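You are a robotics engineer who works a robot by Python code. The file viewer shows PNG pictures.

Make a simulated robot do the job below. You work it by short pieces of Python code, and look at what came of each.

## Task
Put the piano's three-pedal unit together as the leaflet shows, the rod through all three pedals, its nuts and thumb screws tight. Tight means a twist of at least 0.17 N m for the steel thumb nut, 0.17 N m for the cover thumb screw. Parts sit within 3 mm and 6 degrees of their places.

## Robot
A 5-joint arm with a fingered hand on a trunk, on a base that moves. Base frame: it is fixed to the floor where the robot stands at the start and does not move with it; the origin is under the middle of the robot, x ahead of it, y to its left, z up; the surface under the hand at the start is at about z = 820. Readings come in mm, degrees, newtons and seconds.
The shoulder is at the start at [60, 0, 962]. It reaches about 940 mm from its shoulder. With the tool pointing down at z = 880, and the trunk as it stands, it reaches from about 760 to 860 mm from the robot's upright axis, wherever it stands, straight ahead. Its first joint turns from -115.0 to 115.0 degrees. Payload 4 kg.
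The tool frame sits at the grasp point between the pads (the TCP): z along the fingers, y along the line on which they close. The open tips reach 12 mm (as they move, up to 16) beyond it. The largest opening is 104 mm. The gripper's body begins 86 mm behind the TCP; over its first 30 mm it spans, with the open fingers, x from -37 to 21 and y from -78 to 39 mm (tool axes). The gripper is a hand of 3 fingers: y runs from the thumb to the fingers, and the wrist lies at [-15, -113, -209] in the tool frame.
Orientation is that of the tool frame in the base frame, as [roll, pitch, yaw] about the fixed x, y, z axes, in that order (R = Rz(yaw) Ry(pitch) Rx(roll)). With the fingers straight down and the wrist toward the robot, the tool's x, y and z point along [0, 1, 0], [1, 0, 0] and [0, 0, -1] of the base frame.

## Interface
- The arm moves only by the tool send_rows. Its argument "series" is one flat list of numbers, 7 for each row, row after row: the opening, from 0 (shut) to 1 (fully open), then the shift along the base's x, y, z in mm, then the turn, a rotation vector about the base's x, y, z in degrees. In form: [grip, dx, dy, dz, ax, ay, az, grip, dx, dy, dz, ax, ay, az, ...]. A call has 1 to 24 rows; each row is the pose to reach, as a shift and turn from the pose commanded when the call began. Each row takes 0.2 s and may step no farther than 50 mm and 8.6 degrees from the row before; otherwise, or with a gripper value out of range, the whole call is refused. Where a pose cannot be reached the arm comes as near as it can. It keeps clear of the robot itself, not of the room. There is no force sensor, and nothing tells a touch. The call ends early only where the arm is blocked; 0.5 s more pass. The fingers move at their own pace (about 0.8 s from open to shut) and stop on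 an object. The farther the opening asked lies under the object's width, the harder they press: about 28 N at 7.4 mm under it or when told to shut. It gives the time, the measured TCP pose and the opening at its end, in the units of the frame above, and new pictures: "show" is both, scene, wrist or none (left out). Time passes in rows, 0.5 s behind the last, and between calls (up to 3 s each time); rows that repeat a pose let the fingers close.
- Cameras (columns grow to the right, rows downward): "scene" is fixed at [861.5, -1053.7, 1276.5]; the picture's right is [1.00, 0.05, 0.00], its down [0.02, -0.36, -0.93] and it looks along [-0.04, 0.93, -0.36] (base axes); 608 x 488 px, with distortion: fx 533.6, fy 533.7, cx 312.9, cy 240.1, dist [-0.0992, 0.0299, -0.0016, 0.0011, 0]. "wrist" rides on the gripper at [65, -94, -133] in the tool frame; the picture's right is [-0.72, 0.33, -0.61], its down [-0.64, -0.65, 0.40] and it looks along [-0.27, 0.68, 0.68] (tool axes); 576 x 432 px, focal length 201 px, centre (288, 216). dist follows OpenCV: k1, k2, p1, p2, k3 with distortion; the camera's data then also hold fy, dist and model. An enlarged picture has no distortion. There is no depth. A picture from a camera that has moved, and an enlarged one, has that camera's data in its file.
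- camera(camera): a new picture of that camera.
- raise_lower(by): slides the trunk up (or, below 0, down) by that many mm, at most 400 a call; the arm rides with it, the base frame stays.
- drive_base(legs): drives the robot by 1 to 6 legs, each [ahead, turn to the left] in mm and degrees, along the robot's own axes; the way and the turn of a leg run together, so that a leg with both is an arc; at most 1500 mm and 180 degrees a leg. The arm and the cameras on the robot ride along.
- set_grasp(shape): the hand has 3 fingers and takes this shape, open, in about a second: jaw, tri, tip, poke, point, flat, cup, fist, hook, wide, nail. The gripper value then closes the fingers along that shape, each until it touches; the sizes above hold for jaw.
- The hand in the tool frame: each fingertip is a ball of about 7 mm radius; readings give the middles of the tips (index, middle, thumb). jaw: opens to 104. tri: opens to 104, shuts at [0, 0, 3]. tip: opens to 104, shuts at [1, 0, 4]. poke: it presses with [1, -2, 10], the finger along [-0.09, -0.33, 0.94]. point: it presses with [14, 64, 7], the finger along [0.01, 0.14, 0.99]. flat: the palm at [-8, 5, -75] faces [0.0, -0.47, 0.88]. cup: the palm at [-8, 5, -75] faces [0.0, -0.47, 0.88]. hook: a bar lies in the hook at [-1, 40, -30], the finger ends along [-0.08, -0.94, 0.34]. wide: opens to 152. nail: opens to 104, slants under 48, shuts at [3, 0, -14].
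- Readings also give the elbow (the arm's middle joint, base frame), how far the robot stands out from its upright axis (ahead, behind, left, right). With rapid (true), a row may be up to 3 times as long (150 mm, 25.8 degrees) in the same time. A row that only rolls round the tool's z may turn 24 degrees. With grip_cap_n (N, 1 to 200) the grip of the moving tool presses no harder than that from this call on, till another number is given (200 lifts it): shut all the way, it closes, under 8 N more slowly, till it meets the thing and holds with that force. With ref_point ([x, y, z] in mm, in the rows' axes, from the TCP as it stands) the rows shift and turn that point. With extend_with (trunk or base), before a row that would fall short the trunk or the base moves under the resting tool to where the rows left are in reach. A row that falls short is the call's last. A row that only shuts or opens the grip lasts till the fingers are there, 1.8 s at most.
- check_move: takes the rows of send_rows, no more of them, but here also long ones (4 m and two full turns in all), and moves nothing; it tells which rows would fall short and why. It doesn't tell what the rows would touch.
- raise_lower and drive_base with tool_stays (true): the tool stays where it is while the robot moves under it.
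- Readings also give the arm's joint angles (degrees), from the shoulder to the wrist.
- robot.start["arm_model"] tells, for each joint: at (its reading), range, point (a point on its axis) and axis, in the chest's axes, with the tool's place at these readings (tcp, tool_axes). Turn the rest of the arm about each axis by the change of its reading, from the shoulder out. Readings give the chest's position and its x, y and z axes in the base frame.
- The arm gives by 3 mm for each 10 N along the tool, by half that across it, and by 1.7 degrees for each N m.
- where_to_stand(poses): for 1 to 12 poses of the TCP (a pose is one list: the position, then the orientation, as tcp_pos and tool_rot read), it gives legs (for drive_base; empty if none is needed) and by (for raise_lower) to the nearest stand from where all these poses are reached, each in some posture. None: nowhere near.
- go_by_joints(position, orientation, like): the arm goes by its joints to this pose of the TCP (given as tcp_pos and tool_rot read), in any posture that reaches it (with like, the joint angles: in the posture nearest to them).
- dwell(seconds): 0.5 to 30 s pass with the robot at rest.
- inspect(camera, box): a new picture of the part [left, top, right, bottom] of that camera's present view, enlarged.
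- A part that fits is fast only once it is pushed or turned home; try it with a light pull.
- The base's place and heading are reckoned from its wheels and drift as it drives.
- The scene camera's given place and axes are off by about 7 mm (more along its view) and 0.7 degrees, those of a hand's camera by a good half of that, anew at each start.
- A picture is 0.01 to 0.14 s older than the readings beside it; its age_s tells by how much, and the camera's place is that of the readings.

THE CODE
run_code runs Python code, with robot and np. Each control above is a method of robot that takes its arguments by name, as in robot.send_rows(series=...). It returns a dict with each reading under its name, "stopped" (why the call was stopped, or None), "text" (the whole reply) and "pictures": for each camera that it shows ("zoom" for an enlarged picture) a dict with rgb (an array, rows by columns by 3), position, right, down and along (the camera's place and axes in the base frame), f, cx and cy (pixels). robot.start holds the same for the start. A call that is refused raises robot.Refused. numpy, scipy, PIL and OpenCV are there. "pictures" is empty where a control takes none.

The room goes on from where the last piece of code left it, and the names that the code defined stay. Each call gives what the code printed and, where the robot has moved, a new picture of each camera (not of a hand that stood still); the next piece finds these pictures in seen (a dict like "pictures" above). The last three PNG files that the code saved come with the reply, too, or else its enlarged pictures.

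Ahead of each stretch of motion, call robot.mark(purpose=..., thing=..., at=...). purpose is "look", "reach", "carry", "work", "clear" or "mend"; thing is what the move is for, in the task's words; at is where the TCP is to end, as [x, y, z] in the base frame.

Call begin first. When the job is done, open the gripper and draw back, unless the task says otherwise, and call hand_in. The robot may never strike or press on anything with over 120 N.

Request:
begin()

```text
The code runs in /workdir/runs/start0.
clock: 0.0
tcp_pos: [550.5, 8.1, 1057.1]
tool_rot: [-179.9, 0.3, 89.7]
width: 103.3
shape: jaw
fingertips: [[6.3, 57.5, 3.1], [-12.1, 58.9, 4.1], [-0.2, -59.0, 1.5]]
joint angles: [0.8, -2.6, 0.0, 104.4, 0.0, 41.2, -0.7]
elbow: [79.9, 0.7, 1303.9]
trunk travel left (down, up): [-475.0, 515.0]
robot x, y, heading: [3.3, -2.2, -0.0]
stands out: [626.0, 286.0, 326.0, 326.0]
chest position: [-0.1, 0.7, 960.7]
chest axes: [[1.0, 0.0, 0.0], [0.0, 1.0, -0.0001], [0.0, 0.0001, 1.0]]
at 0 s; pictures: scene, wrist
```

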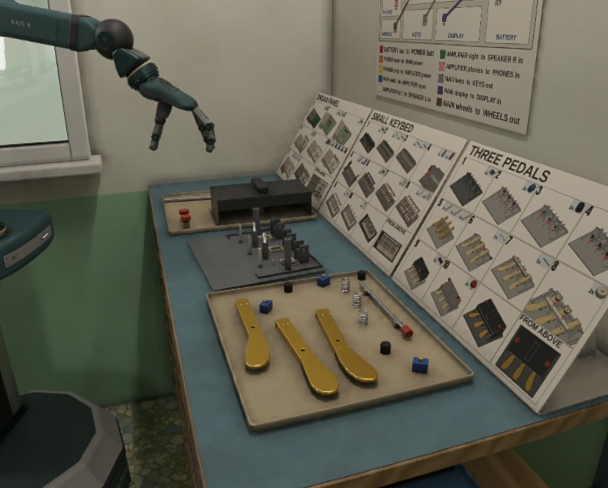

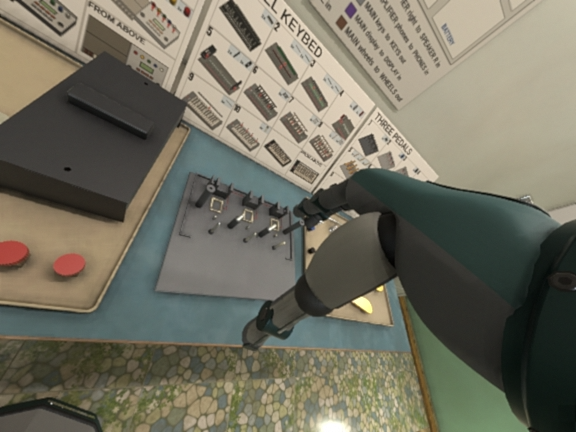

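```python
print(robot.start.keys())
print(robot.start['arm_model'])
from PIL import Image
def Z(cam, box, name):
    r=robot.inspect(camera=cam, box=box)
    p=r['pictures']['zoom']
    Image.fromarray(p['rgb']).save(name)
    print(name,p['rgb'].shape,{k:v for k,v in p.items() if k!='rgb'})
    return p
z1=Z('scene',[390,135,608,420],'a.png')
z2=Z('scene',[200,260,480,440],'b.png')
z3=Z('scene',[155,170,335,295],'c.png')
```

```text
dict_keys(['stopped', 'text', 'clock', 'tcp_pos', 'tool_rot', 'width', 'shape', 'fingertips', 'joint angles', 'elbow', 'trunk travel left (down, up)', 'robot x, y, heading', 'stands out', 'chest position', 'chest axes', 'pictures', 'arm_model'])
{'at': [0.83, -2.61, 0.0, 104.38, 0.0, 41.22, -0.68], 'range': [[-112.0, 112.0], [-18.0, 155.0], [0.0, 0.0], [2.0, 147.0], [0.0, 0.0], [-115.0, 115.0], [-172.0, 172.0]], 'point': [[60.0, -0.1, -99.9], [60.0, -0.1, 0.1], [55.4, 0.0, 101.8], [81.9, -0.4, 340.8], [200.6, -2.1, 354.2], [436.6, -5.6, 305.0], [478.8, -6.2, 249.1]], 'axis': [[0.0, 0.0001, -1.0], [0.0145, 0.9999, 0.0001], [0.0, 0.0, 0.0], [0.0145, 0.9999, 0.0001], [0.0, 0.0, 0.0], [0.0145, 0.9999, 0.0001], [0.6018, -0.0087, -0.7986]], 'slides': [False, False, False, False, False, False, False], 'tcp': [550.2, 7.5, 95.7], 'tool_axes': [[0.005, 1.0, -0.0071], [1.0, -0.005, 0.0001], [0.0, -0.0071, -1.0]]}
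a.png (486, 608, 3) {'position': array([  861.5, -1053.7,  1276.5]), 'right': array([0.999 , 0.0456, 0.    ]), 'down': array([ 0.0164, -0.3585, -0.9334]), 'along': array([-0.0425,  0.9324, -0.3589]), 'f': 878.0, 'cx': 59.9, 'cy': 177.7, 'age_s': 0.107}
b.png (486, 608, 3) {'position': array([  861.5, -1053.7,  1276.5]), 'right': array([0.999 , 0.0456, 0.    ]), 'down': array([ 0.0164, -0.3585, -0.9334]), 'along': array([-0.0425,  0.9324, -0.3589]), 'f': 1133.1, 'cx': 244.8, 'cy': 4.5, 'age_s': 0.107}
c.png (486, 608, 3) {'position': array([  861.5, -1053.7,  1276.5]), 'right': array([0.999 , 0.0456, 0.    ]), 'down': array([ 0.0164, -0.3585, -0.9334]), 'along': array([-0.0425,  0.9324, -0.3589]), 'f': 1785.0, 'cx': 534.1, 'cy': 268.5, 'age_s': 0.107}
at 0 s; pictures: a.png, b.png, c.png
```

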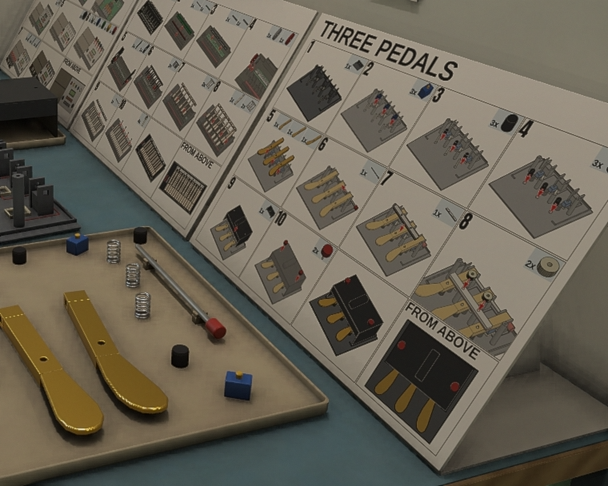

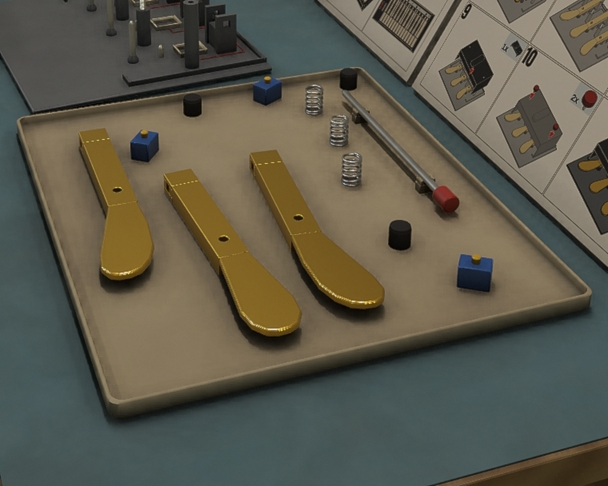

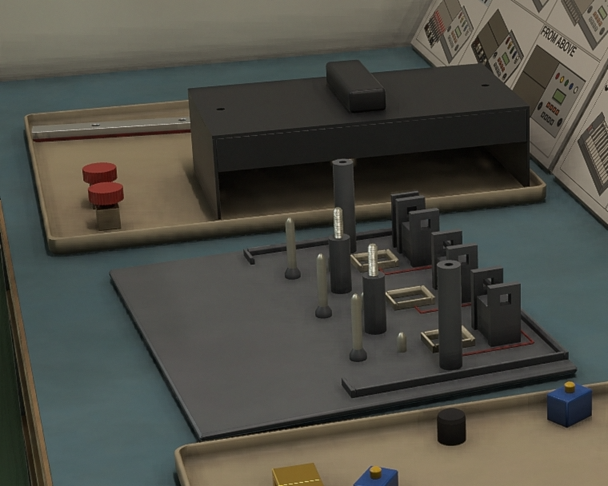

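```python
z1=Z('scene',[440,150,530,230],'a.png')
z2=Z('scene',[510,170,608,260],'b.png')
z3=Z('scene',[415,195,505,275],'c.png')
```

```text
a.png (486, 608, 3) {'position': array([  861.5, -1053.7,  1276.5]), 'right': array([0.999 , 0.0456, 0.    ]), 'down': array([ 0.0164, -0.3585, -0.9334]), 'along': array([-0.0425,  0.9324, -0.3589]), 'f': 3187.9, 'cx': -737.0, 'cy': 546.5, 'age_s': 0.107}
b.png (486, 608, 3) {'position': array([  861.5, -1053.7,  1276.5]), 'right': array([0.999 , 0.0456, 0.    ]), 'down': array([ 0.0164, -0.3585, -0.9334]), 'along': array([-0.0425,  0.9324, -0.3589]), 'f': 2801.8, 'cx': -1017.2, 'cy': 377.3, 'age_s': 0.107}
c.png (486, 608, 3) {'position': array([  861.5, -1053.7,  1276.5]), 'right': array([0.999 , 0.0456, 0.    ]), 'down': array([ 0.0164, -0.3585, -0.9334]), 'along': array([-0.0425,  0.9324, -0.3589]), 'f': 3201.7, 'cx': -586.9, 'cy': 273.3, 'age_s': 0.107}
at 0 s; pictures: a.png, b.png, c.png
```

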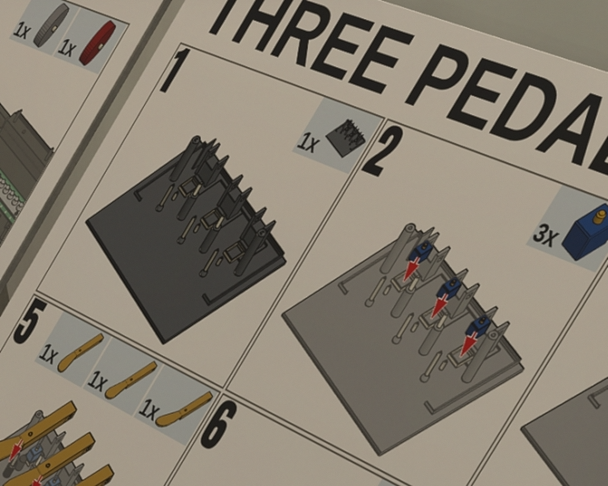

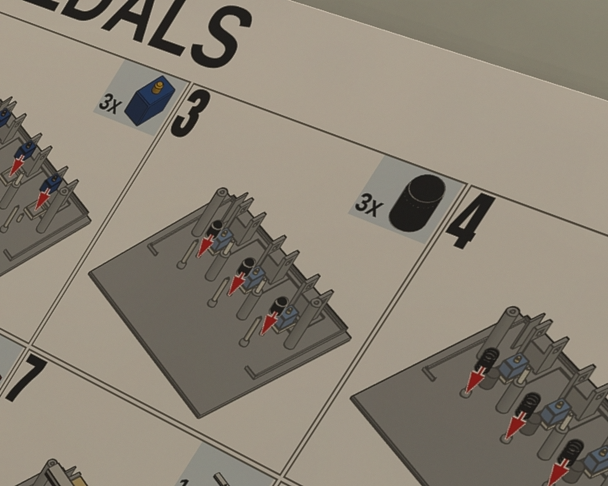

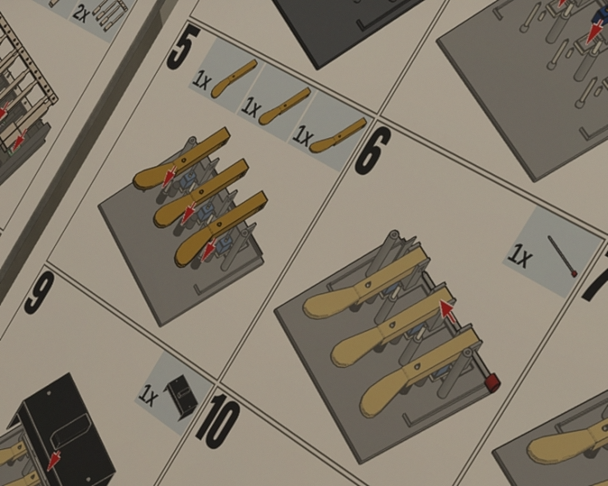

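```python
z1=Z('scene',[480,225,570,305],'a.png')
z2=Z('scene',[518,260,608,340],'b.png')
z3=Z('scene',[395,240,495,330],'c.png')
```

```text
a.png (486, 608, 3) {'position': array([  861.5, -1053.7,  1276.5]), 'right': array([0.999 , 0.0456, 0.    ]), 'down': array([ 0.0164, -0.3585, -0.9334]), 'along': array([-0.0425,  0.9324, -0.3589]), 'f': 3170.9, 'cx': -978.3, 'cy': 90.5, 'age_s': 0.107}
b.png (486, 608, 3) {'position': array([  861.5, -1053.7,  1276.5]), 'right': array([0.999 , 0.0456, 0.    ]), 'down': array([ 0.0164, -0.3585, -0.9334]), 'along': array([-0.0425,  0.9324, -0.3589]), 'f': 3124.0, 'cx': -1195.9, 'cy': -119.1, 'age_s': 0.107}
c.png (486, 608, 3) {'position': array([  861.5, -1053.7,  1276.5]), 'right': array([0.999 , 0.0456, 0.    ]), 'down': array([ 0.0164, -0.3585, -0.9334]), 'along': array([-0.0425,  0.9324, -0.3589]), 'f': 2839.5, 'cx': -406.1, 'cy': 0.4, 'age_s': 0.107}
at 0 s; pictures: a.png, b.png, c.png
```

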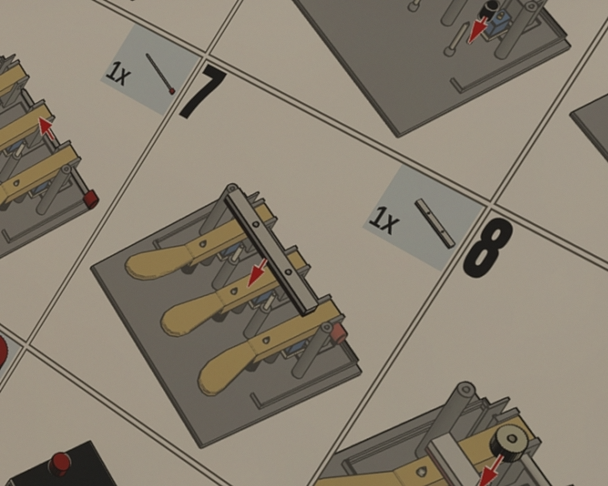

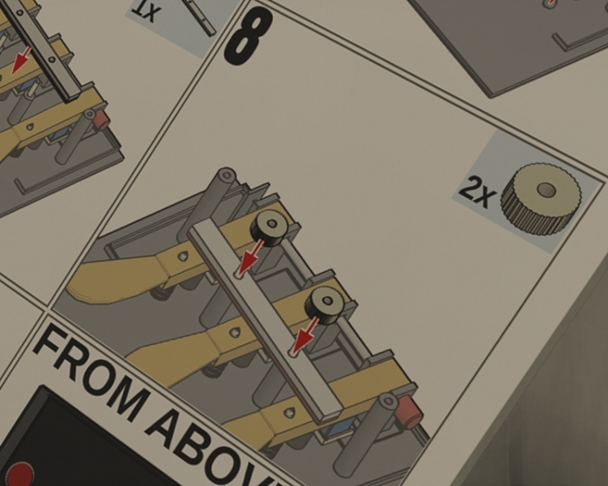

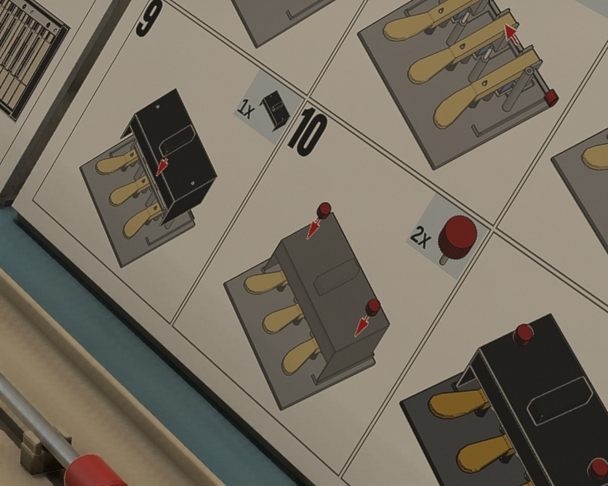

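```python
z1=Z('scene',[455,290,575,400],'a.png')
z2=Z('scene',[225,200,325,285],'b.png')
z3=Z('scene',[160,175,250,240],'c.png')
```

```text
a.png (486, 608, 3) {'position': array([  861.5, -1053.7,  1276.5]), 'right': array([0.999 , 0.0456, 0.    ]), 'down': array([ 0.0164, -0.3585, -0.9334]), 'along': array([-0.0425,  0.9324, -0.3589]), 'f': 2257.3, 'cx': -570.7, 'cy': -212.9, 'age_s': 0.107}
b.png (486, 608, 3) {'position': array([  861.5, -1053.7,  1276.5]), 'right': array([0.999 , 0.0456, 0.    ]), 'down': array([ 0.0164, -0.3585, -0.9334]), 'along': array([-0.0425,  0.9324, -0.3589]), 'f': 3040.6, 'cx': 520.9, 'cy': 229.1, 'age_s': 0.107}
c.png (486, 608, 3) {'position': array([  861.5, -1053.7,  1276.5]), 'right': array([0.999 , 0.0456, 0.    ]), 'down': array([ 0.0164, -0.3585, -0.9334]), 'along': array([-0.0425,  0.9324, -0.3589]), 'f': 3545.9, 'cx': 1026.6, 'cy': 461.2, 'age_s': 0.107}
at 0 s; pictures: a.png, b.png, c.png
```

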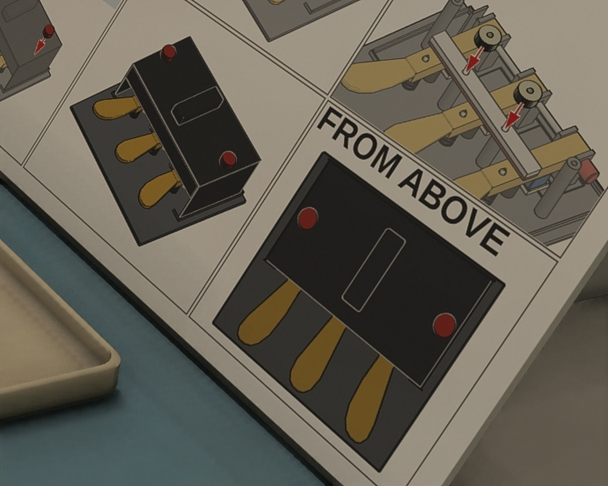

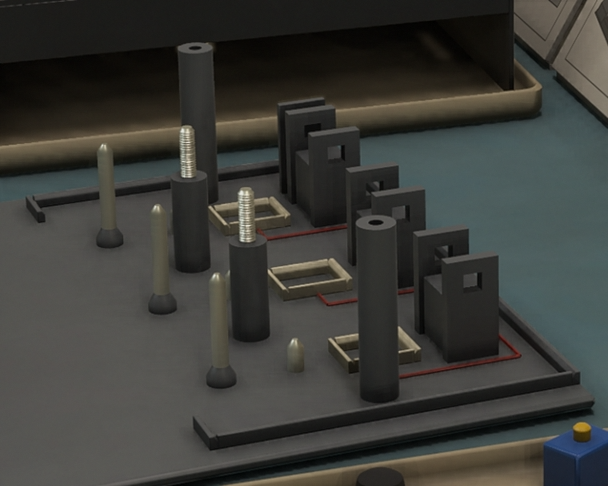

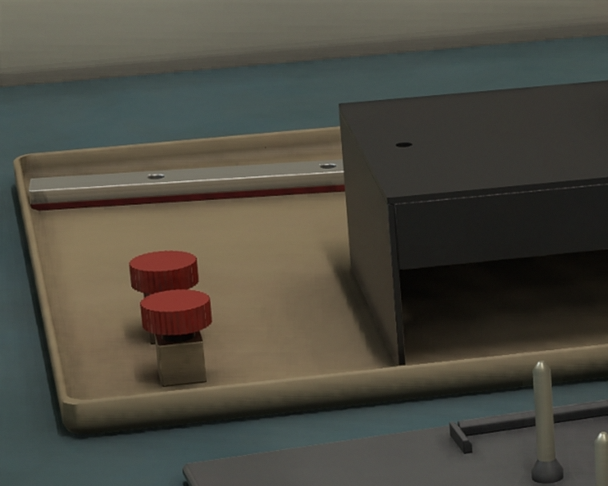

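```python
z1=Z('wrist',[0,30,220,320],'a.png')
z2=Z('wrist',[150,160,320,310],'b.png')
z3=Z('wrist',[280,170,420,340],'c.png')
print({k:v for k,v in robot.start['pictures']['wrist'].items() if k!='rgb'})
print({k:v for k,v in robot.start['pictures']['scene'].items() if k!='rgb'})
```

```text
a.png (432, 576, 3) {'position': array([ 455. ,   74.3, 1189.2]), 'right': array([ 0.3224, -0.7159,  0.6193]), 'down': array([-0.6567, -0.6403, -0.3983]), 'along': array([ 0.6817, -0.2784, -0.6766]), 'f': 298.8, 'cx': 429.0, 'cy': 277.1, 'age_s': 0.099}
b.png (432, 576, 3) {'position': array([ 455. ,   74.3, 1189.2]), 'right': array([ 0.3224, -0.7159,  0.6193]), 'down': array([-0.6567, -0.6403, -0.3983]), 'along': array([ 0.6817, -0.2784, -0.6766]), 'f': 577.6, 'cx': 440.6, 'cy': 161.3, 'age_s': 0.099}
c.png (432, 576, 3) {'position': array([ 455. ,   74.3, 1189.2]), 'right': array([ 0.3224, -0.7159,  0.6193]), 'down': array([-0.6567, -0.6403, -0.3983]), 'along': array([ 0.6817, -0.2784, -0.6766]), 'f': 509.7, 'cx': 130.4, 'cy': 116.9, 'age_s': 0.099}
{'position': array([ 455. ,   74.3, 1189.2]), 'right': array([ 0.3224, -0.7159,  0.6193]), 'down': array([-0.6567, -0.6403, -0.3983]), 'along': array([ 0.6817, -0.2784, -0.6766]), 'f': 200.6, 'cx': 288.0, 'cy': 216.0, 'age_s': 0.099}
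{'position': array([  861.5, -1053.7,  1276.5]), 'right': array([0.999 , 0.0456, 0.    ]), 'down': array([ 0.0164, -0.3585, -0.9334]), 'along': array([-0.0425,  0.9324, -0.3589]), 'f': 533.6, 'cx': 312.9, 'cy': 240.1, 'fy': 533.7, 'dist': array([-0.0992,  0.0299, -0.0016,  0.0011,  0.    ]), 'model': 'radial', 'age_s': 0.107}
at 0 s; pictures: a.png, b.png, c.png
```

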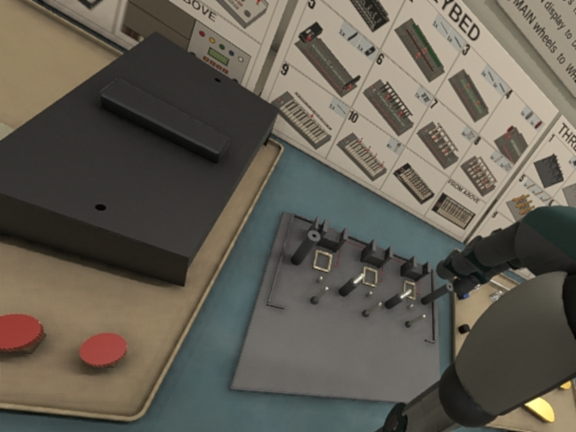

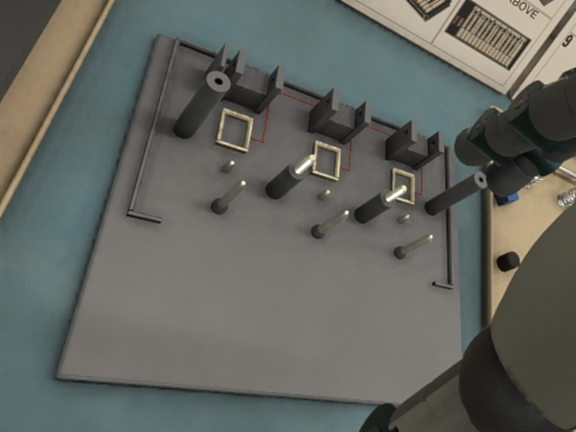

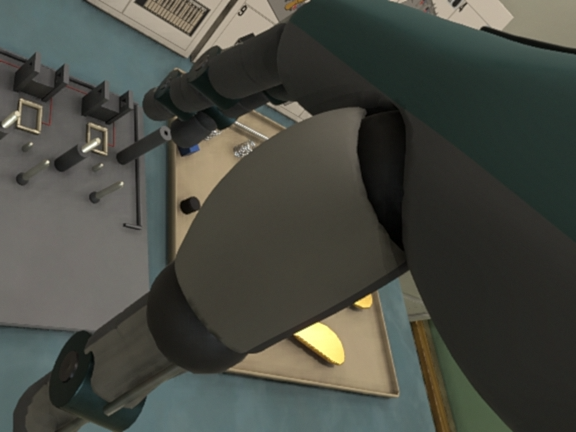

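```python
import cv2, pickle
from scipy.spatial.transform import Rotation as Rot
from scipy.optimize import least_squares
np.set_printoptions(precision=2,suppress=True,linewidth=160)
S0=robot.start['pictures']['scene']; W0=robot.start['pictures']['wrist']
def camR(p):
    R=np.array([p['right'],p['down'],p['along']],float).T
    u,s,v=np.linalg.svd(R); return u@v
def ray(p,uv):
    u,v=uv
    if 'dist' in p and p['dist'] is not None:
        K=np.array([[p['f'],0,p['cx']],[0,p.get('fy',p['f']),p['cy']],[0,0,1.]])
        x,y=cv2.undistortPoints(np.array([[[u,v]]],float),K,np.array(p['dist']))[0,0]
    else:
        x,y=(u-p['cx'])/p['f'],(v-p['cy'])/p['f']
    d=camR(p)@np.array([x,y,1.]); return np.array(p['position'],float),d/np.linalg.norm(d)
def onz(p,uv,z):
    o,d=ray(p,uv); return o+d*(z-o[2])/d[2]
def proj(p,X):
    X=np.atleast_2d(X); c=(X-np.array(p['position']))@camR(p)
    if 'dist' in p and p['dist'] is not None:
        K=np.array([[p['f'],0,p['cx']],[0,p.get('fy',p['f']),p['cy']],[0,0,1.]])
        return cv2.projectPoints(c.astype(float),np.zeros(3),np.zeros(3),K,np.array(p['dist']))[0][:,0]
    return np.c_[c[:,0]/c[:,2]*p['f']+p['cx'],c[:,1]/c[:,2]*p['f']+p['cy']]
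def tri(obs):
    A=np.zeros((3,3));b=np.zeros(3)
    rs=[ray(p,uv) for p,uv in obs]
    for o,d in rs:
        M=np.eye(3)-np.outer(d,d);A+=M;b+=M@o
    X=np.linalg.solve(A,b)
    return X,[round(float(np.linalg.norm(np.cross(X-o,d))),1) for o,d in rs]
for n,uv in dict(tfar=(149,186),tnear=(204,487),tend=(375,487),tend2=(608,416),trayA=(207,294),trayB=(252,430),trayC=(473,378),trayD=(366,272),plateA=(188,251),plateB=(214,300),plateC=(325,281),ltA=(162,197),ltB=(170,236),ltC=(316,218)).items():
    print(n,onz(S0,uv,820))
sp=Z('scene',[225,200,325,285],'b.png')
wp=Z('wrist',[185,170,305,260],'a.png')
```

```text
tfar [247.25 601.13 820.  ]
tnear [ 722.49 -625.98  820.  ]
tend [ 909.35 -616.25  820.  ]
tend2 [1222.32 -492.37  820.  ]
trayA [ 619.75 -161.49  820.  ]
trayB [ 761.5  -530.85  820.  ]
trayC [1062.53 -409.76  820.  ]
trayD [925.31 -46.1  820.  ]
plateA [526.51  49.99 820.  ]
plateB [ 638.41 -185.09  820.  ]
plateC [841.77 -93.01 820.  ]
ltA [330.76 476.54 820.  ]
ltB [456.2  143.87 820.  ]
ltC [808.18 297.   820.  ]
b.png (486, 608, 3) {'position': array([  861.5, -1053.7,  1276.5]), 'right': array([1.  , 0.05, 0.  ]), 'down': array([ 0.02, -0.36, -0.93]), 'along': array([-0.04,  0.93, -0.36]), 'f': 3040.6, 'cx': 520.9, 'cy': 229.1, 'age_s': 0.107}
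a.png (432, 576, 3) {'position': array([ 455. ,   74.3, 1189.2]), 'right': array([ 0.32, -0.72,  0.62]), 'down': array([-0.66, -0.64, -0.4 ]), 'along': array([ 0.68, -0.28, -0.68]), 'f': 962.7, 'cx': 494.4, 'cy': 220.8, 'age_s': 0.099}
at 0 s; pictures: b.png, a.png
```

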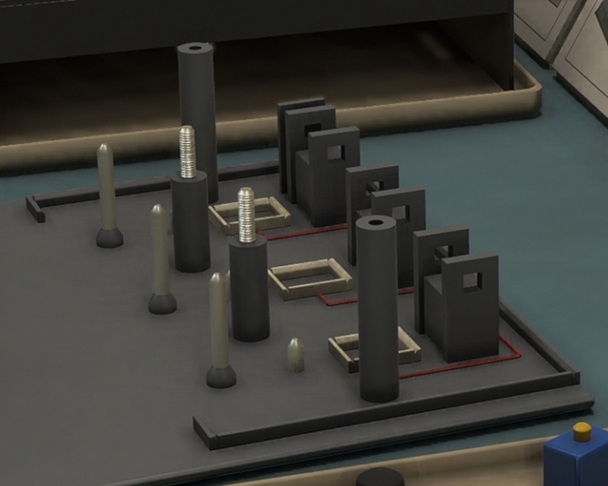

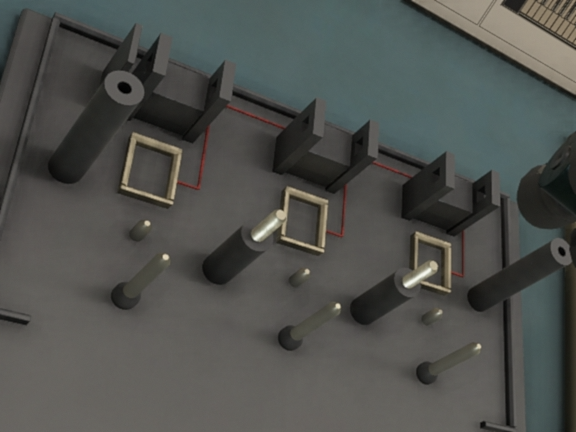

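```python
pts=dict(postL=((195,48),(124,88)),postR=((376,222),(561,251)),studL=((187,127),(281,214)),studR=((246,189),(433,265)),pinL=((104,144),(166,257)),pinM=((158,205),(338,305)),pinR=((218,273),(478,346)),spinR=((296,338),(439,312)))
P0={}
for n,(a,b) in pts.items():
    P0[n],e=tri([(sp,a),(wp,b)]); print(n,P0[n],e)
d=P0['postL']-P0['postR'];print(np.linalg.norm(d),np.degrees(np.arctan2(d[1],d[0])))
d=P0['pinL']-P0['pinR'];print(np.linalg.norm(d),np.degrees(np.arctan2(d[1],d[0])))
z1=Z('scene',[225,275,325,355],'a.png')
z2=Z('scene',[310,262,410,342],'b.png')
z3=Z('scene',[345,310,445,390],'c.png')
```

```text
postL [674.73 104.06 903.79] [3.8, 3.8]
postR [764.54 -80.87 901.18] [3.6, 3.6]
studL [681.89  33.38 895.25] [3.4, 3.4]
studR [712.78 -30.59 894.16] [3.4, 3.4]
pinL [645.55  55.32 880.45] [3.1, 3.1]
pinM [676.77  -8.28 879.41] [3.1, 3.1]
pinR [707.71 -72.39 878.32] [3.5, 3.5]
spinR [732.63 -60.47 848.65] [3.9, 3.9]
205.59470571127042 115.90430298270769
142.0529187690429 115.9535554898297
a.png (486, 608, 3) {'position': array([  861.5, -1053.7,  1276.5]), 'right': array([1.  , 0.05, 0.  ]), 'down': array([ 0.02, -0.36, -0.93]), 'along': array([-0.04,  0.93, -0.36]), 'f': 3201.7, 'cx': 533.7, 'cy': -209.4, 'age_s': 0.107}
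b.png (486, 608, 3) {'position': array([  861.5, -1053.7,  1276.5]), 'right': array([1.  , 0.05, 0.  ]), 'down': array([ 0.02, -0.36, -0.93]), 'along': array([-0.04,  0.93, -0.36]), 'f': 3212.2, 'cx': 18.5, 'cy': -132.0, 'age_s': 0.107}
c.png (486, 608, 3) {'position': array([  861.5, -1053.7,  1276.5]), 'right': array([1.  , 0.05, 0.  ]), 'down': array([ 0.02, -0.36, -0.93]), 'along': array([-0.04,  0.93, -0.36]), 'f': 3164.1, 'cx': -188.5, 'cy': -415.9, 'age_s': 0.107}
at 0 s; pictures: a.png, b.png, c.png
```

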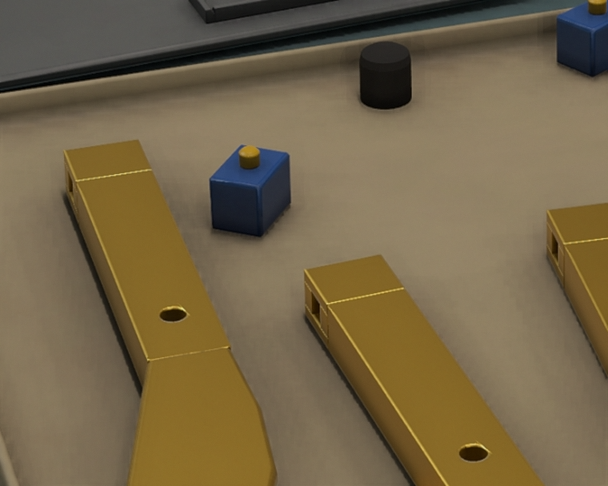

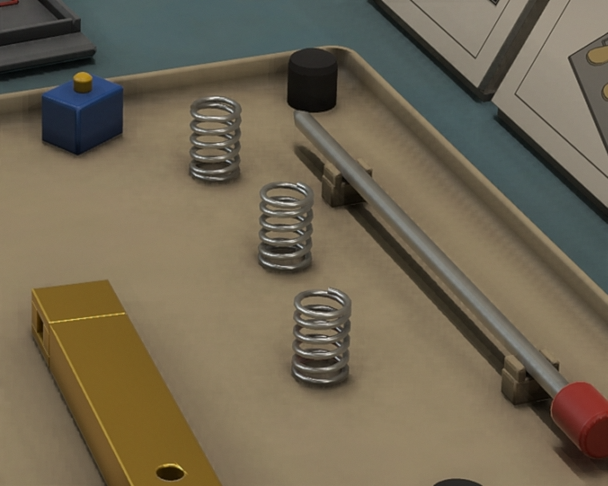

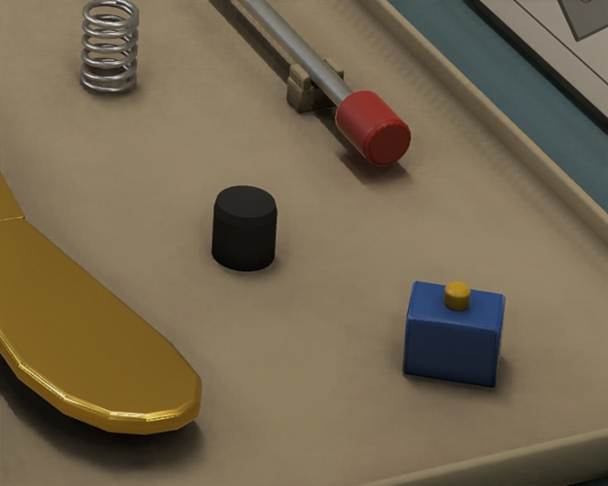

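```python
z4=Z('scene',[0,190,300,488],'a.png')
z5=Z('scene',[330,360,608,488],'b.png')
z6=Z('wrist',[0,250,576,432],'c.png')
```

```text
a.png (486, 608, 3) {'position': array([  861.5, -1053.7,  1276.5]), 'right': array([1.  , 0.05, 0.  ]), 'down': array([ 0.02, -0.36, -0.93]), 'along': array([-0.04,  0.93, -0.36]), 'f': 826.8, 'cx': 515.9, 'cy': 79.7, 'age_s': 0.107}
b.png (486, 608, 3) {'position': array([  861.5, -1053.7,  1276.5]), 'right': array([1.  , 0.05, 0.  ]), 'down': array([ 0.02, -0.36, -0.93]), 'along': array([-0.04,  0.93, -0.36]), 'f': 1110.0, 'cx': -35.9, 'cy': -67.9, 'age_s': 0.107}
c.png (432, 576, 3) {'position': array([ 455. ,   74.3, 1189.2]), 'right': array([ 0.32, -0.72,  0.62]), 'down': array([-0.66, -0.64, -0.4 ]), 'along': array([ 0.68, -0.28, -0.68]), 'f': 200.6, 'cx': 288.0, 'cy': 216.0, 'age_s': 0.099}
at 0 s; pictures: a.png, b.png, c.png
```

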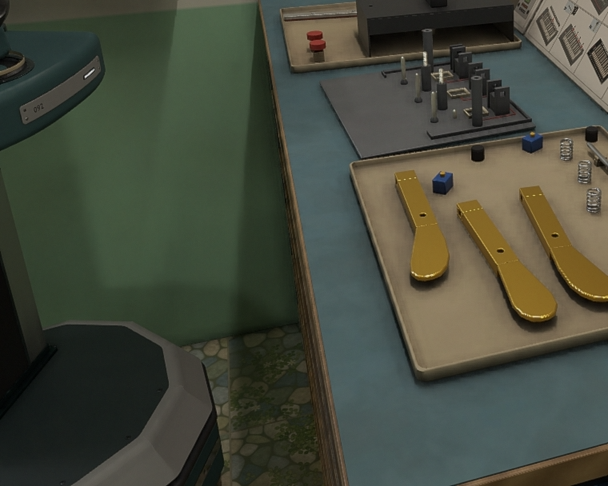

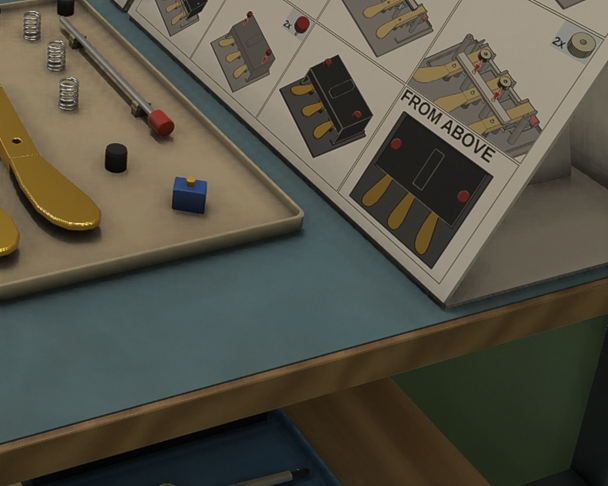

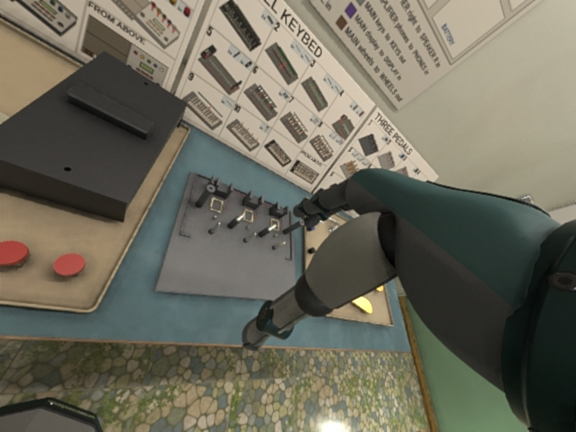

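```python
th=np.radians(21.3); U=np.array([np.cos(th),np.sin(th),0]);V=np.array([-np.sin(th),np.cos(th),0])
def uv(X): return np.array([X@U,X@V,X[2]])
for n,p,px,z in [('wallfloor',z4,(185,345),0),('wallfloor',z4,(297,323),0),('w2',W0,(400,300),0),('w2',W0,(431,431),0),('w2',W0,(415,360),0),('tedge',W0,(0,339),820),('tedge',W0,(410,351),820),('tedge',W0,(395,280),820),('tfar',S0,(149,186),820),('tfar',S0,(270,174),820),('tn',S0,(204,487),820),('te',S0,(375,487),820),('te',S0,(608,416),820),('leaf',S0,(540,414),820),('leaf',S0,(391,275),820),('leaf',S0,(322,213),820)]:
    X=onz(p,px,z); print(n,X,uv(X))
for n in P0: print(n,uv(P0[n]))
AM=robot.start['arm_model']
JI=[0,1,3,5,6]
def Rv(ax,deg): 
    ax=np.array(ax,float); return Rot.from_rotvec(ax/np.linalg.norm(ax)*np.radians(deg)).as_matrix()
def fk_chest(q7):
    R=np.eye(3);t=np.zeros(3)
    for i in JI:
        Ri=Rv(AM['axis'][i],q7[i]-AM['at'][i]); p=np.array(AM['point'][i])
        t=R@(p-Ri@p)+t; R=R@Ri
    return R@np.array(AM['tcp'])+t, R@np.array(AM['tool_axes']).T
print(fk_chest(AM['at']))
R0=np.array(AM['tool_axes']).T
print('roll axis in tool',R0.T@np.array(AM['axis'][6]),'pt',R0.T@(np.array(AM['point'][6])-AM['tcp']),'wrist',R0.T@(np.array(AM['point'][5])-AM['tcp']), 'pitch axis',R0.T@np.array(AM['axis'][5]))
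print(robot.start['text'])
```

```text
wallfloor [ 14.1  495.66   0.  ] [193.18 456.68   0.  ]
wallfloor [252.64 588.07   0.  ] [449.   456.12   0.  ]
w2 [ 1857.1  -2186.95     0.  ] [  935.83 -2712.16     0.  ]
w2 [  827.95 -2575.31     0.  ] [ -164.09 -2700.15     0.  ]
w2 [ 1318.83 -2409.16     0.  ] [  353.61 -2723.66     0.  ]
tedge [417.5  147.09 820.  ] [442.41 -14.62 820.  ]
tedge [ 738.26 -669.75  820.  ] [ 444.55 -892.17  820.  ]
tedge [ 957.43 -600.02  820.  ] [ 674.07 -906.82  820.  ]
tfar [247.25 601.13 820.  ] [448.72 470.25 820.  ]
tfar [626.66 773.86 820.  ] [864.96 493.37 820.  ]
tn [ 722.49 -625.98  820.  ] [ 445.75 -845.67  820.  ]
te [ 909.35 -616.25  820.  ] [ 623.38 -904.47  820.  ]
te [1222.32 -492.37  820.  ] [ 959.97 -902.75  820.  ]
leaf [1133.06 -488.54  820.  ] [ 878.2  -866.75  820.  ]
leaf [975.69 -58.8  820.  ] [ 887.68 -409.2   820.  ]
leaf [822.92 340.6  820.  ] [890.43  18.4  820.  ]
postL [ 666.44 -148.15  903.79]
postR [ 682.94 -353.06  901.18]
studL [ 647.44 -216.59  895.25]
studR [ 652.98 -287.42  894.16]
pinL [ 621.55 -182.96  880.45]
pinM [ 627.54 -253.55  879.41]
pinR [ 633.07 -324.53  878.32]
spinR [ 660.62 -322.47  848.65]
(array([550.2,   7.5,  95.7]), array([[ 0.01,  1.  ,  0.  ],
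       [ 1.  , -0.01, -0.01],
       [-0.01,  0.  , -1.  ]]))
roll axis in tool [-0.   0.6  0.8] pt [ -15.15  -71.32 -153.3 ] wrist [ -15.15 -113.51 -209.21] pitch axis [ 1.    0.01 -0.01]
clock: 0.0
tcp_pos: [550.5, 8.1, 1057.1]
tool_rot: [-179.9, 0.3, 89.7]
width: 103.3
shape: jaw
fingertips: [[6.3, 57.5, 3.1], [-12.1, 58.9, 4.1], [-0.2, -59.0, 1.5]]
joint angles: [0.8, -2.6, 0.0, 104.4, 0.0, 41.2, -0.7]
elbow: [79.9, 0.7, 1303.9]
trunk travel left (down, up): [-475.0, 515.0]
robot x, y, heading: [3.3, -2.2, -0.0]
stands out: [626.0, 286.0, 326.0, 326.0]
chest position: [-0.1, 0.7, 960.7]
chest axes: [[1.0, 0.0, 0.0], [0.0, 1.0, -0.0001], [0.0, 0.0001, 1.0]]
at 0 s; pictures: none, as the robot has not moved
```

```python
def ony(p,px,y):
    o,d=ray(p,px); return o+d*(y-o[1])/d[1]
for n,px in dict(carr_front_top=(50,213),carr_front_bot=(54,240),col_foot=(27,410),col_edge=(0,285),base_front=(127,445),base_top=(90,415)).items():
    print(n,[ony(S0,px,y).round() for y in (-100,0,100)])
z1=Z('scene',[0,190,120,300],'a.png')
z2=Z('scene',[0,350,200,488],'b.png')
z3=Z('wrist',[0,360,140,432],'c.png')
```

```text
carr_front_top [array([ 298., -100.,  957.]), array([239.,   0., 924.]), array([180., 100., 890.])]
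carr_front_bot [array([ 296., -100.,  900.]), array([237.,   0., 861.]), array([178., 100., 821.])]
col_foot [array([ 142., -100.,  467.]), array([ 67.,   0., 382.]), array([ -9., 100., 297.])]
col_edge [array([ 153., -100.,  795.]), array([ 79.,   0., 745.]), array([  5., 100., 694.])]
base_front [array([ 376., -100.,  380.]), array([325.,   0., 286.]), array([274., 100., 192.])]
base_top [array([ 299., -100.,  464.]), array([240.,   0., 379.]), array([181., 100., 294.])]
a.png (486, 608, 3) {'position': array([  861.5, -1053.7,  1276.5]), 'right': array([1.  , 0.05, 0.  ]), 'down': array([ 0.02, -0.36, -0.93]), 'along': array([-0.04,  0.93, -0.36]), 'f': 2278.2, 'cx': 1414.5, 'cy': 219.9, 'age_s': 0.107}
b.png (486, 608, 3) {'position': array([  861.5, -1053.7,  1276.5]), 'right': array([1.  , 0.05, 0.  ]), 'down': array([ 0.02, -0.36, -0.93]), 'along': array([-0.04,  0.93, -0.36]), 'f': 1496.3, 'cx': 927.9, 'cy': -260.8, 'age_s': 0.107}
c.png (432, 576, 3) {'position': array([ 455. ,   74.3, 1189.2]), 'right': array([ 0.32, -0.72,  0.62]), 'down': array([-0.66, -0.64, -0.4 ]), 'along': array([ 0.68, -0.28, -0.68]), 'f': 825.1, 'cx': 1184.9, 'cy': -456.7, 'age_s': 0.099}
at 0 s; pictures: a.png, b.png, c.png
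```

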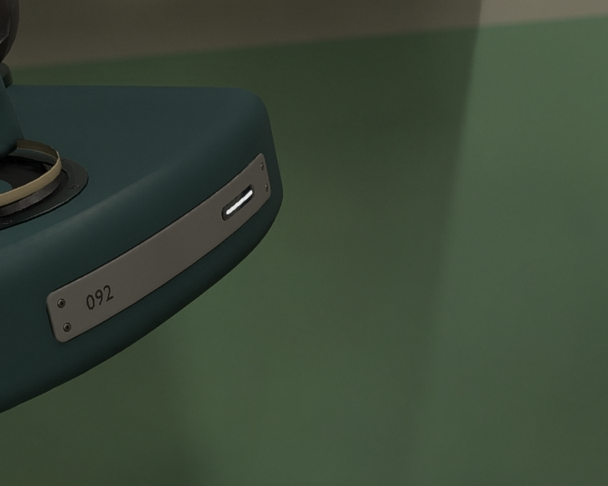

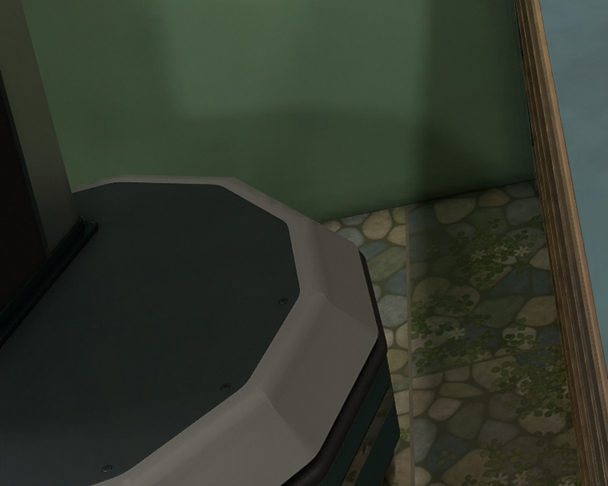

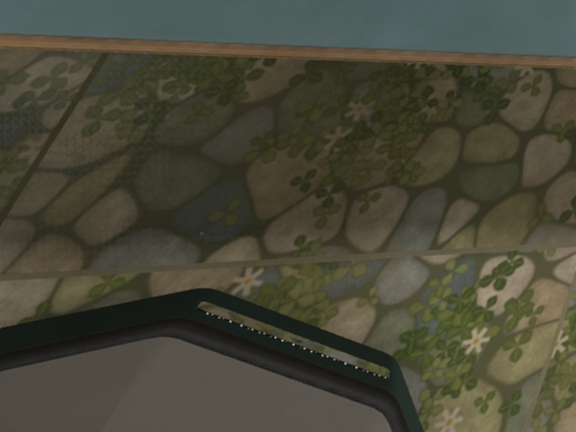

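```python
def ZZ(cam,c,w,name,grid=False):
    h=w*(0.8 if cam=='scene' else 0.75)
    r=robot.inspect(camera=cam, box=[int(round(c[0]-w/2)),int(round(c[1]-h/2)),int(round(c[0]+w/2)),int(round(c[1]+h/2))])
    p=r['pictures']['zoom']
    if name: Image.fromarray(p['rgb']).save(name)
    return p
s1=ZZ('scene',(266,306),36,'a.png')
s2=ZZ('scene',(323,281),36,'b.png')
s3=ZZ('scene',(420,365),36,'c.png')
print(s1['f'],s2['f'],s3['f'])
```

```text
7793.7 7793.7 7793.7
at 0 s; pictures: a.png, b.png, c.png
```

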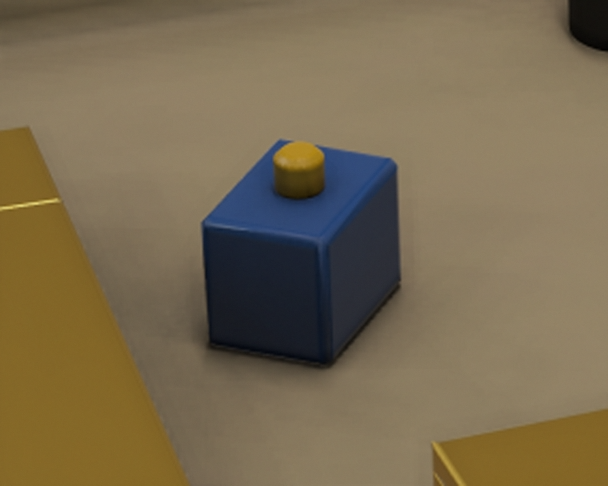

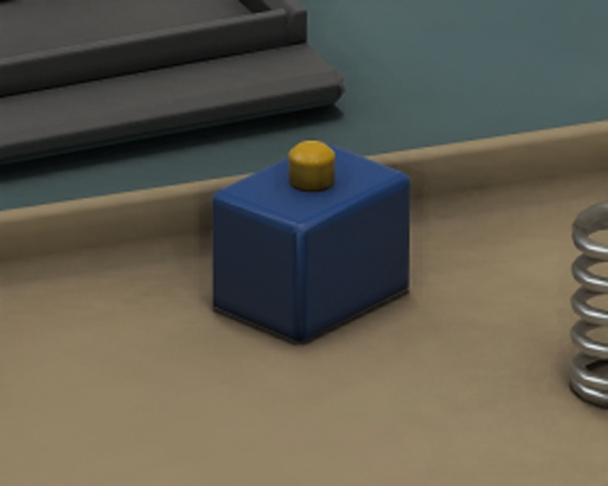

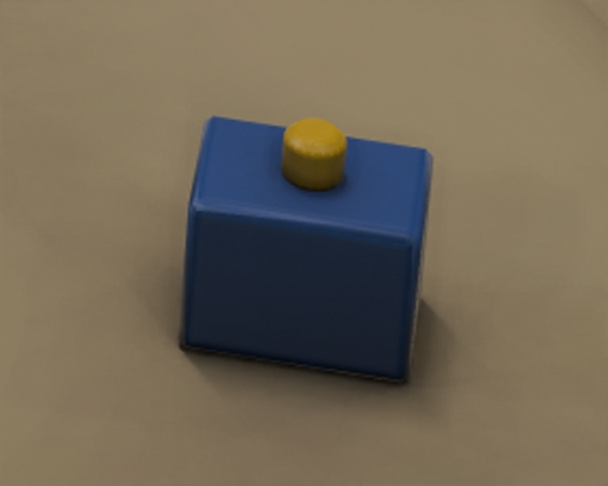

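```python
ZT=823.
def az(d): return np.degrees(np.arctan2(d[1],d[0]))
def height(p,pxb,pxt,z=ZT):
    B=onz(p,pxb,z); o,d=ray(p,pxt); s=((B-o)[:2]@d[:2])/(d[:2]@d[:2]); return (o+d*s)[2]-z
for n,p,A,B,C,Bt in [('sw1',s1,(208,345),(330,365),(401,285),(326,240)),('sw2',s2,(213,309),(302,343),(410,291),(301,226))]:
    a,b,c=[uv(onz(p,x,ZT)) for x in (A,B,C)]
    print(n,(a+c)/2,'short',np.linalg.norm(a-b),az(a-b),'long',np.linalg.norm(c-b),az(c-b),'h',height(p,B,Bt))
a,b=[uv(onz(s3,x,ZT)) for x in ((181,347),(408,381))]; h=height(s3,(408,381),(417,240)); c=uv(onz(s3,(433,150),ZT+h)); 
print('sw3',(a+c)/2,np.linalg.norm(a-b),az(b-a),h,np.linalg.norm((c-b)[:2]),az(c-b))
# z1..z3 of earlier tray zooms
ta=Z('scene',[225,275,325,355],'a.png'); tb=Z('scene',[310,262,410,342],'b.png'); tc=Z('scene',[345,310,445,390],'c.png')
for n,p,pb,pt,w in [('b1',ta,(386,95),(385,56),51),('b2',tb,(312,99),(313,60),50),('b3',tc,(243,252),(245,203),64),('s1',tb,(215,170),(216,106),51),('s2',tb,(285,258),(287,194),54),('s3',tb,(321,372),(323,302),58)]:
    B=onz(p,pb,ZT); dd=(B-p['position'])@p['along']; print(n,uv(B),'h',round(height(p,pb,pt),1),'dia',round(w*dd/p['f'],1))
for n,p,px,z in [('heel1L',ta,(65,151),ZT+14),('heel1R',ta,(138,140),ZT+14),('hole1',ta,(173,315),ZT+14),('neck1L',ta,(149,361),ZT+14),('neck1R',ta,(230,348),ZT+14),('heel2L',ta,(305,270),ZT+14),('heel2R',ta,(381,255),ZT+14),('hole2',ta,(474,453),ZT+14),('heel3L',tb,(33,290),ZT+14),('heel3R',tb,(107,280),ZT+14),('hole3',tb,(170,472),ZT+14),('rodtip',tb,(300,117),ZT+14),('rodknob',tc,(388,143),ZT+14)]:
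    print(n,uv(onz(p,px,z)))
print(height(ta,(326,345),(329,304)))
pp=Z('scene',[230,295,390,405],'a.png')
```

```text
sw1 [ 607.98 -480.74  823.  ] short 15.748590987257167 143.23415163643827 long 21.057060630713785 51.771714675599185 h 16.7234201442036
sw2 [ 739.66 -413.97  823.  ] short 15.473006656549277 120.07423555005509 long 21.478485637830786 28.195065073973435 h 16.969367876411184
sw3 [ 776.25 -727.9   831.08] 21.905239743909963 -33.507751100660954 16.152434134756277 16.021376225232714 55.647188174458606
a.png (486, 608, 3) {'position': array([  861.5, -1053.7,  1276.5]), 'right': array([1.  , 0.05, 0.  ]), 'down': array([ 0.02, -0.36, -0.93]), 'along': array([-0.04,  0.93, -0.36]), 'f': 3201.7, 'cx': 533.7, 'cy': -209.4, 'age_s': 0.107}
b.png (486, 608, 3) {'position': array([  861.5, -1053.7,  1276.5]), 'right': array([1.  , 0.05, 0.  ]), 'down': array([ 0.02, -0.36, -0.93]), 'along': array([-0.04,  0.93, -0.36]), 'f': 3212.2, 'cx': 18.5, 'cy': -132.0, 'age_s': 0.107}
c.png (486, 608, 3) {'position': array([  861.5, -1053.7,  1276.5]), 'right': array([1.  , 0.05, 0.  ]), 'down': array([ 0.02, -0.36, -0.93]), 'along': array([-0.04,  0.93, -0.36]), 'f': 3164.1, 'cx': -188.5, 'cy': -415.9, 'age_s': 0.107}
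b1 [ 667.54 -416.67  823.  ] h 13.7 dia 16.1
b2 [ 821.61 -410.62  823.  ] h 14.2 dia 16.6
b3 [ 749.46 -667.56  823.  ] h 14.6 dia 16.5
s1 [ 771.43 -449.27  823.  ] h 22.3 dia 16.1
s2 [ 769.19 -510.7   823.  ] h 21.3 dia 16.1
s3 [ 752.16 -576.14  823.  ] h 22.1 dia 16.2
heel1L [ 559.58 -448.92  837.  ]
heel1R [ 581.53 -448.89  837.  ]
hole1 [ 568.92 -552.17  837.  ]
neck1L [ 557.79 -573.21  837.  ]
neck1R [ 579.38 -573.63  837.  ]
heel2L [ 608.68 -540.06  837.  ]
heel2R [ 630.83 -538.73  837.  ]
hole2 [ 625.02 -641.93  837.  ]
heel3L [ 682.99 -529.72  837.  ]
heel3R [ 704.96 -530.88  837.  ]
hole3 [ 684.83 -632.5   837.  ]
rodtip [ 800.22 -449.03  837.  ]
rodknob [ 798.65 -652.1   837.  ]
12.692143548311947
a.png (486, 608, 3) {'position': array([  861.5, -1053.7,  1276.5]), 'right': array([1.  , 0.05, 0.  ]), 'down': array([ 0.02, -0.36, -0.93]), 'along': array([-0.04,  0.93, -0.36]), 'f': 2002.2, 'cx': 315.3, 'cy': -173.7, 'age_s': 0.107}
at 0 s; pictures: b.png, c.png, a.png
```

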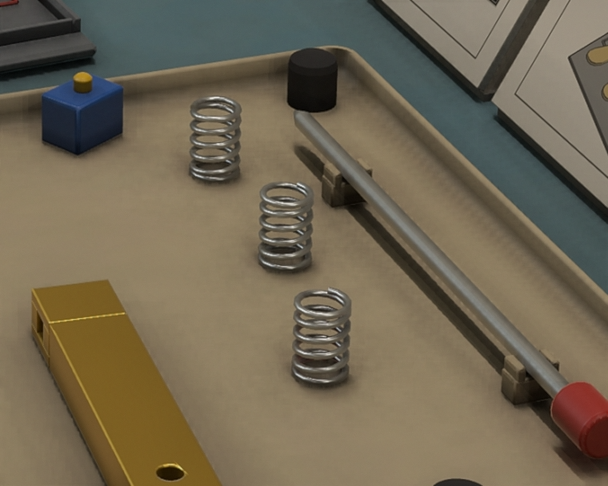

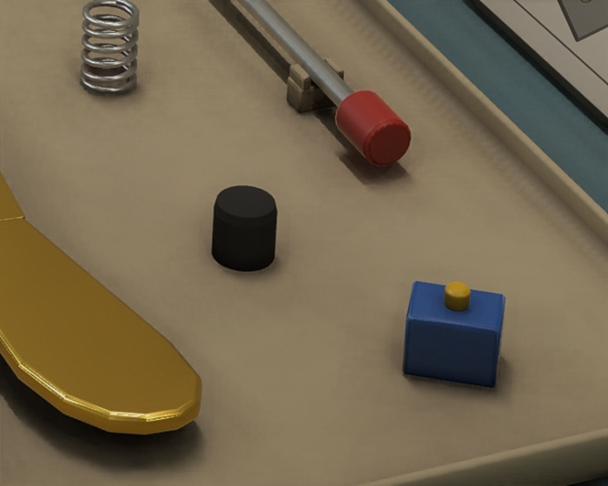

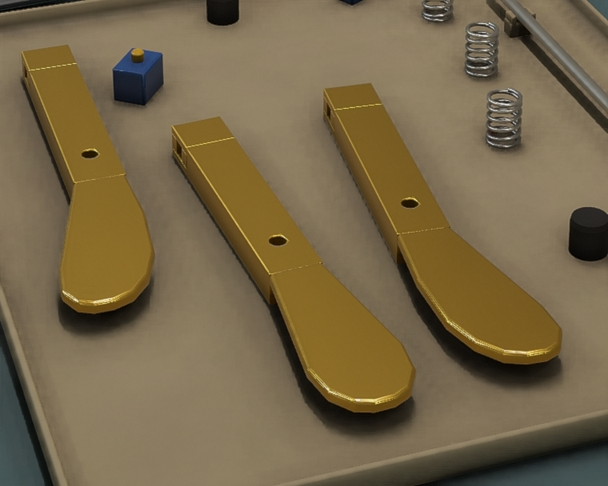

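```python
w1=ZZ('wrist',(222,200),60,'a.png')
w2=ZZ('wrist',(268,215),60,'b.png')
s4=ZZ('scene',(292,257),56,'c.png')
```

```text
at 0 s; pictures: a.png, b.png, c.png
```

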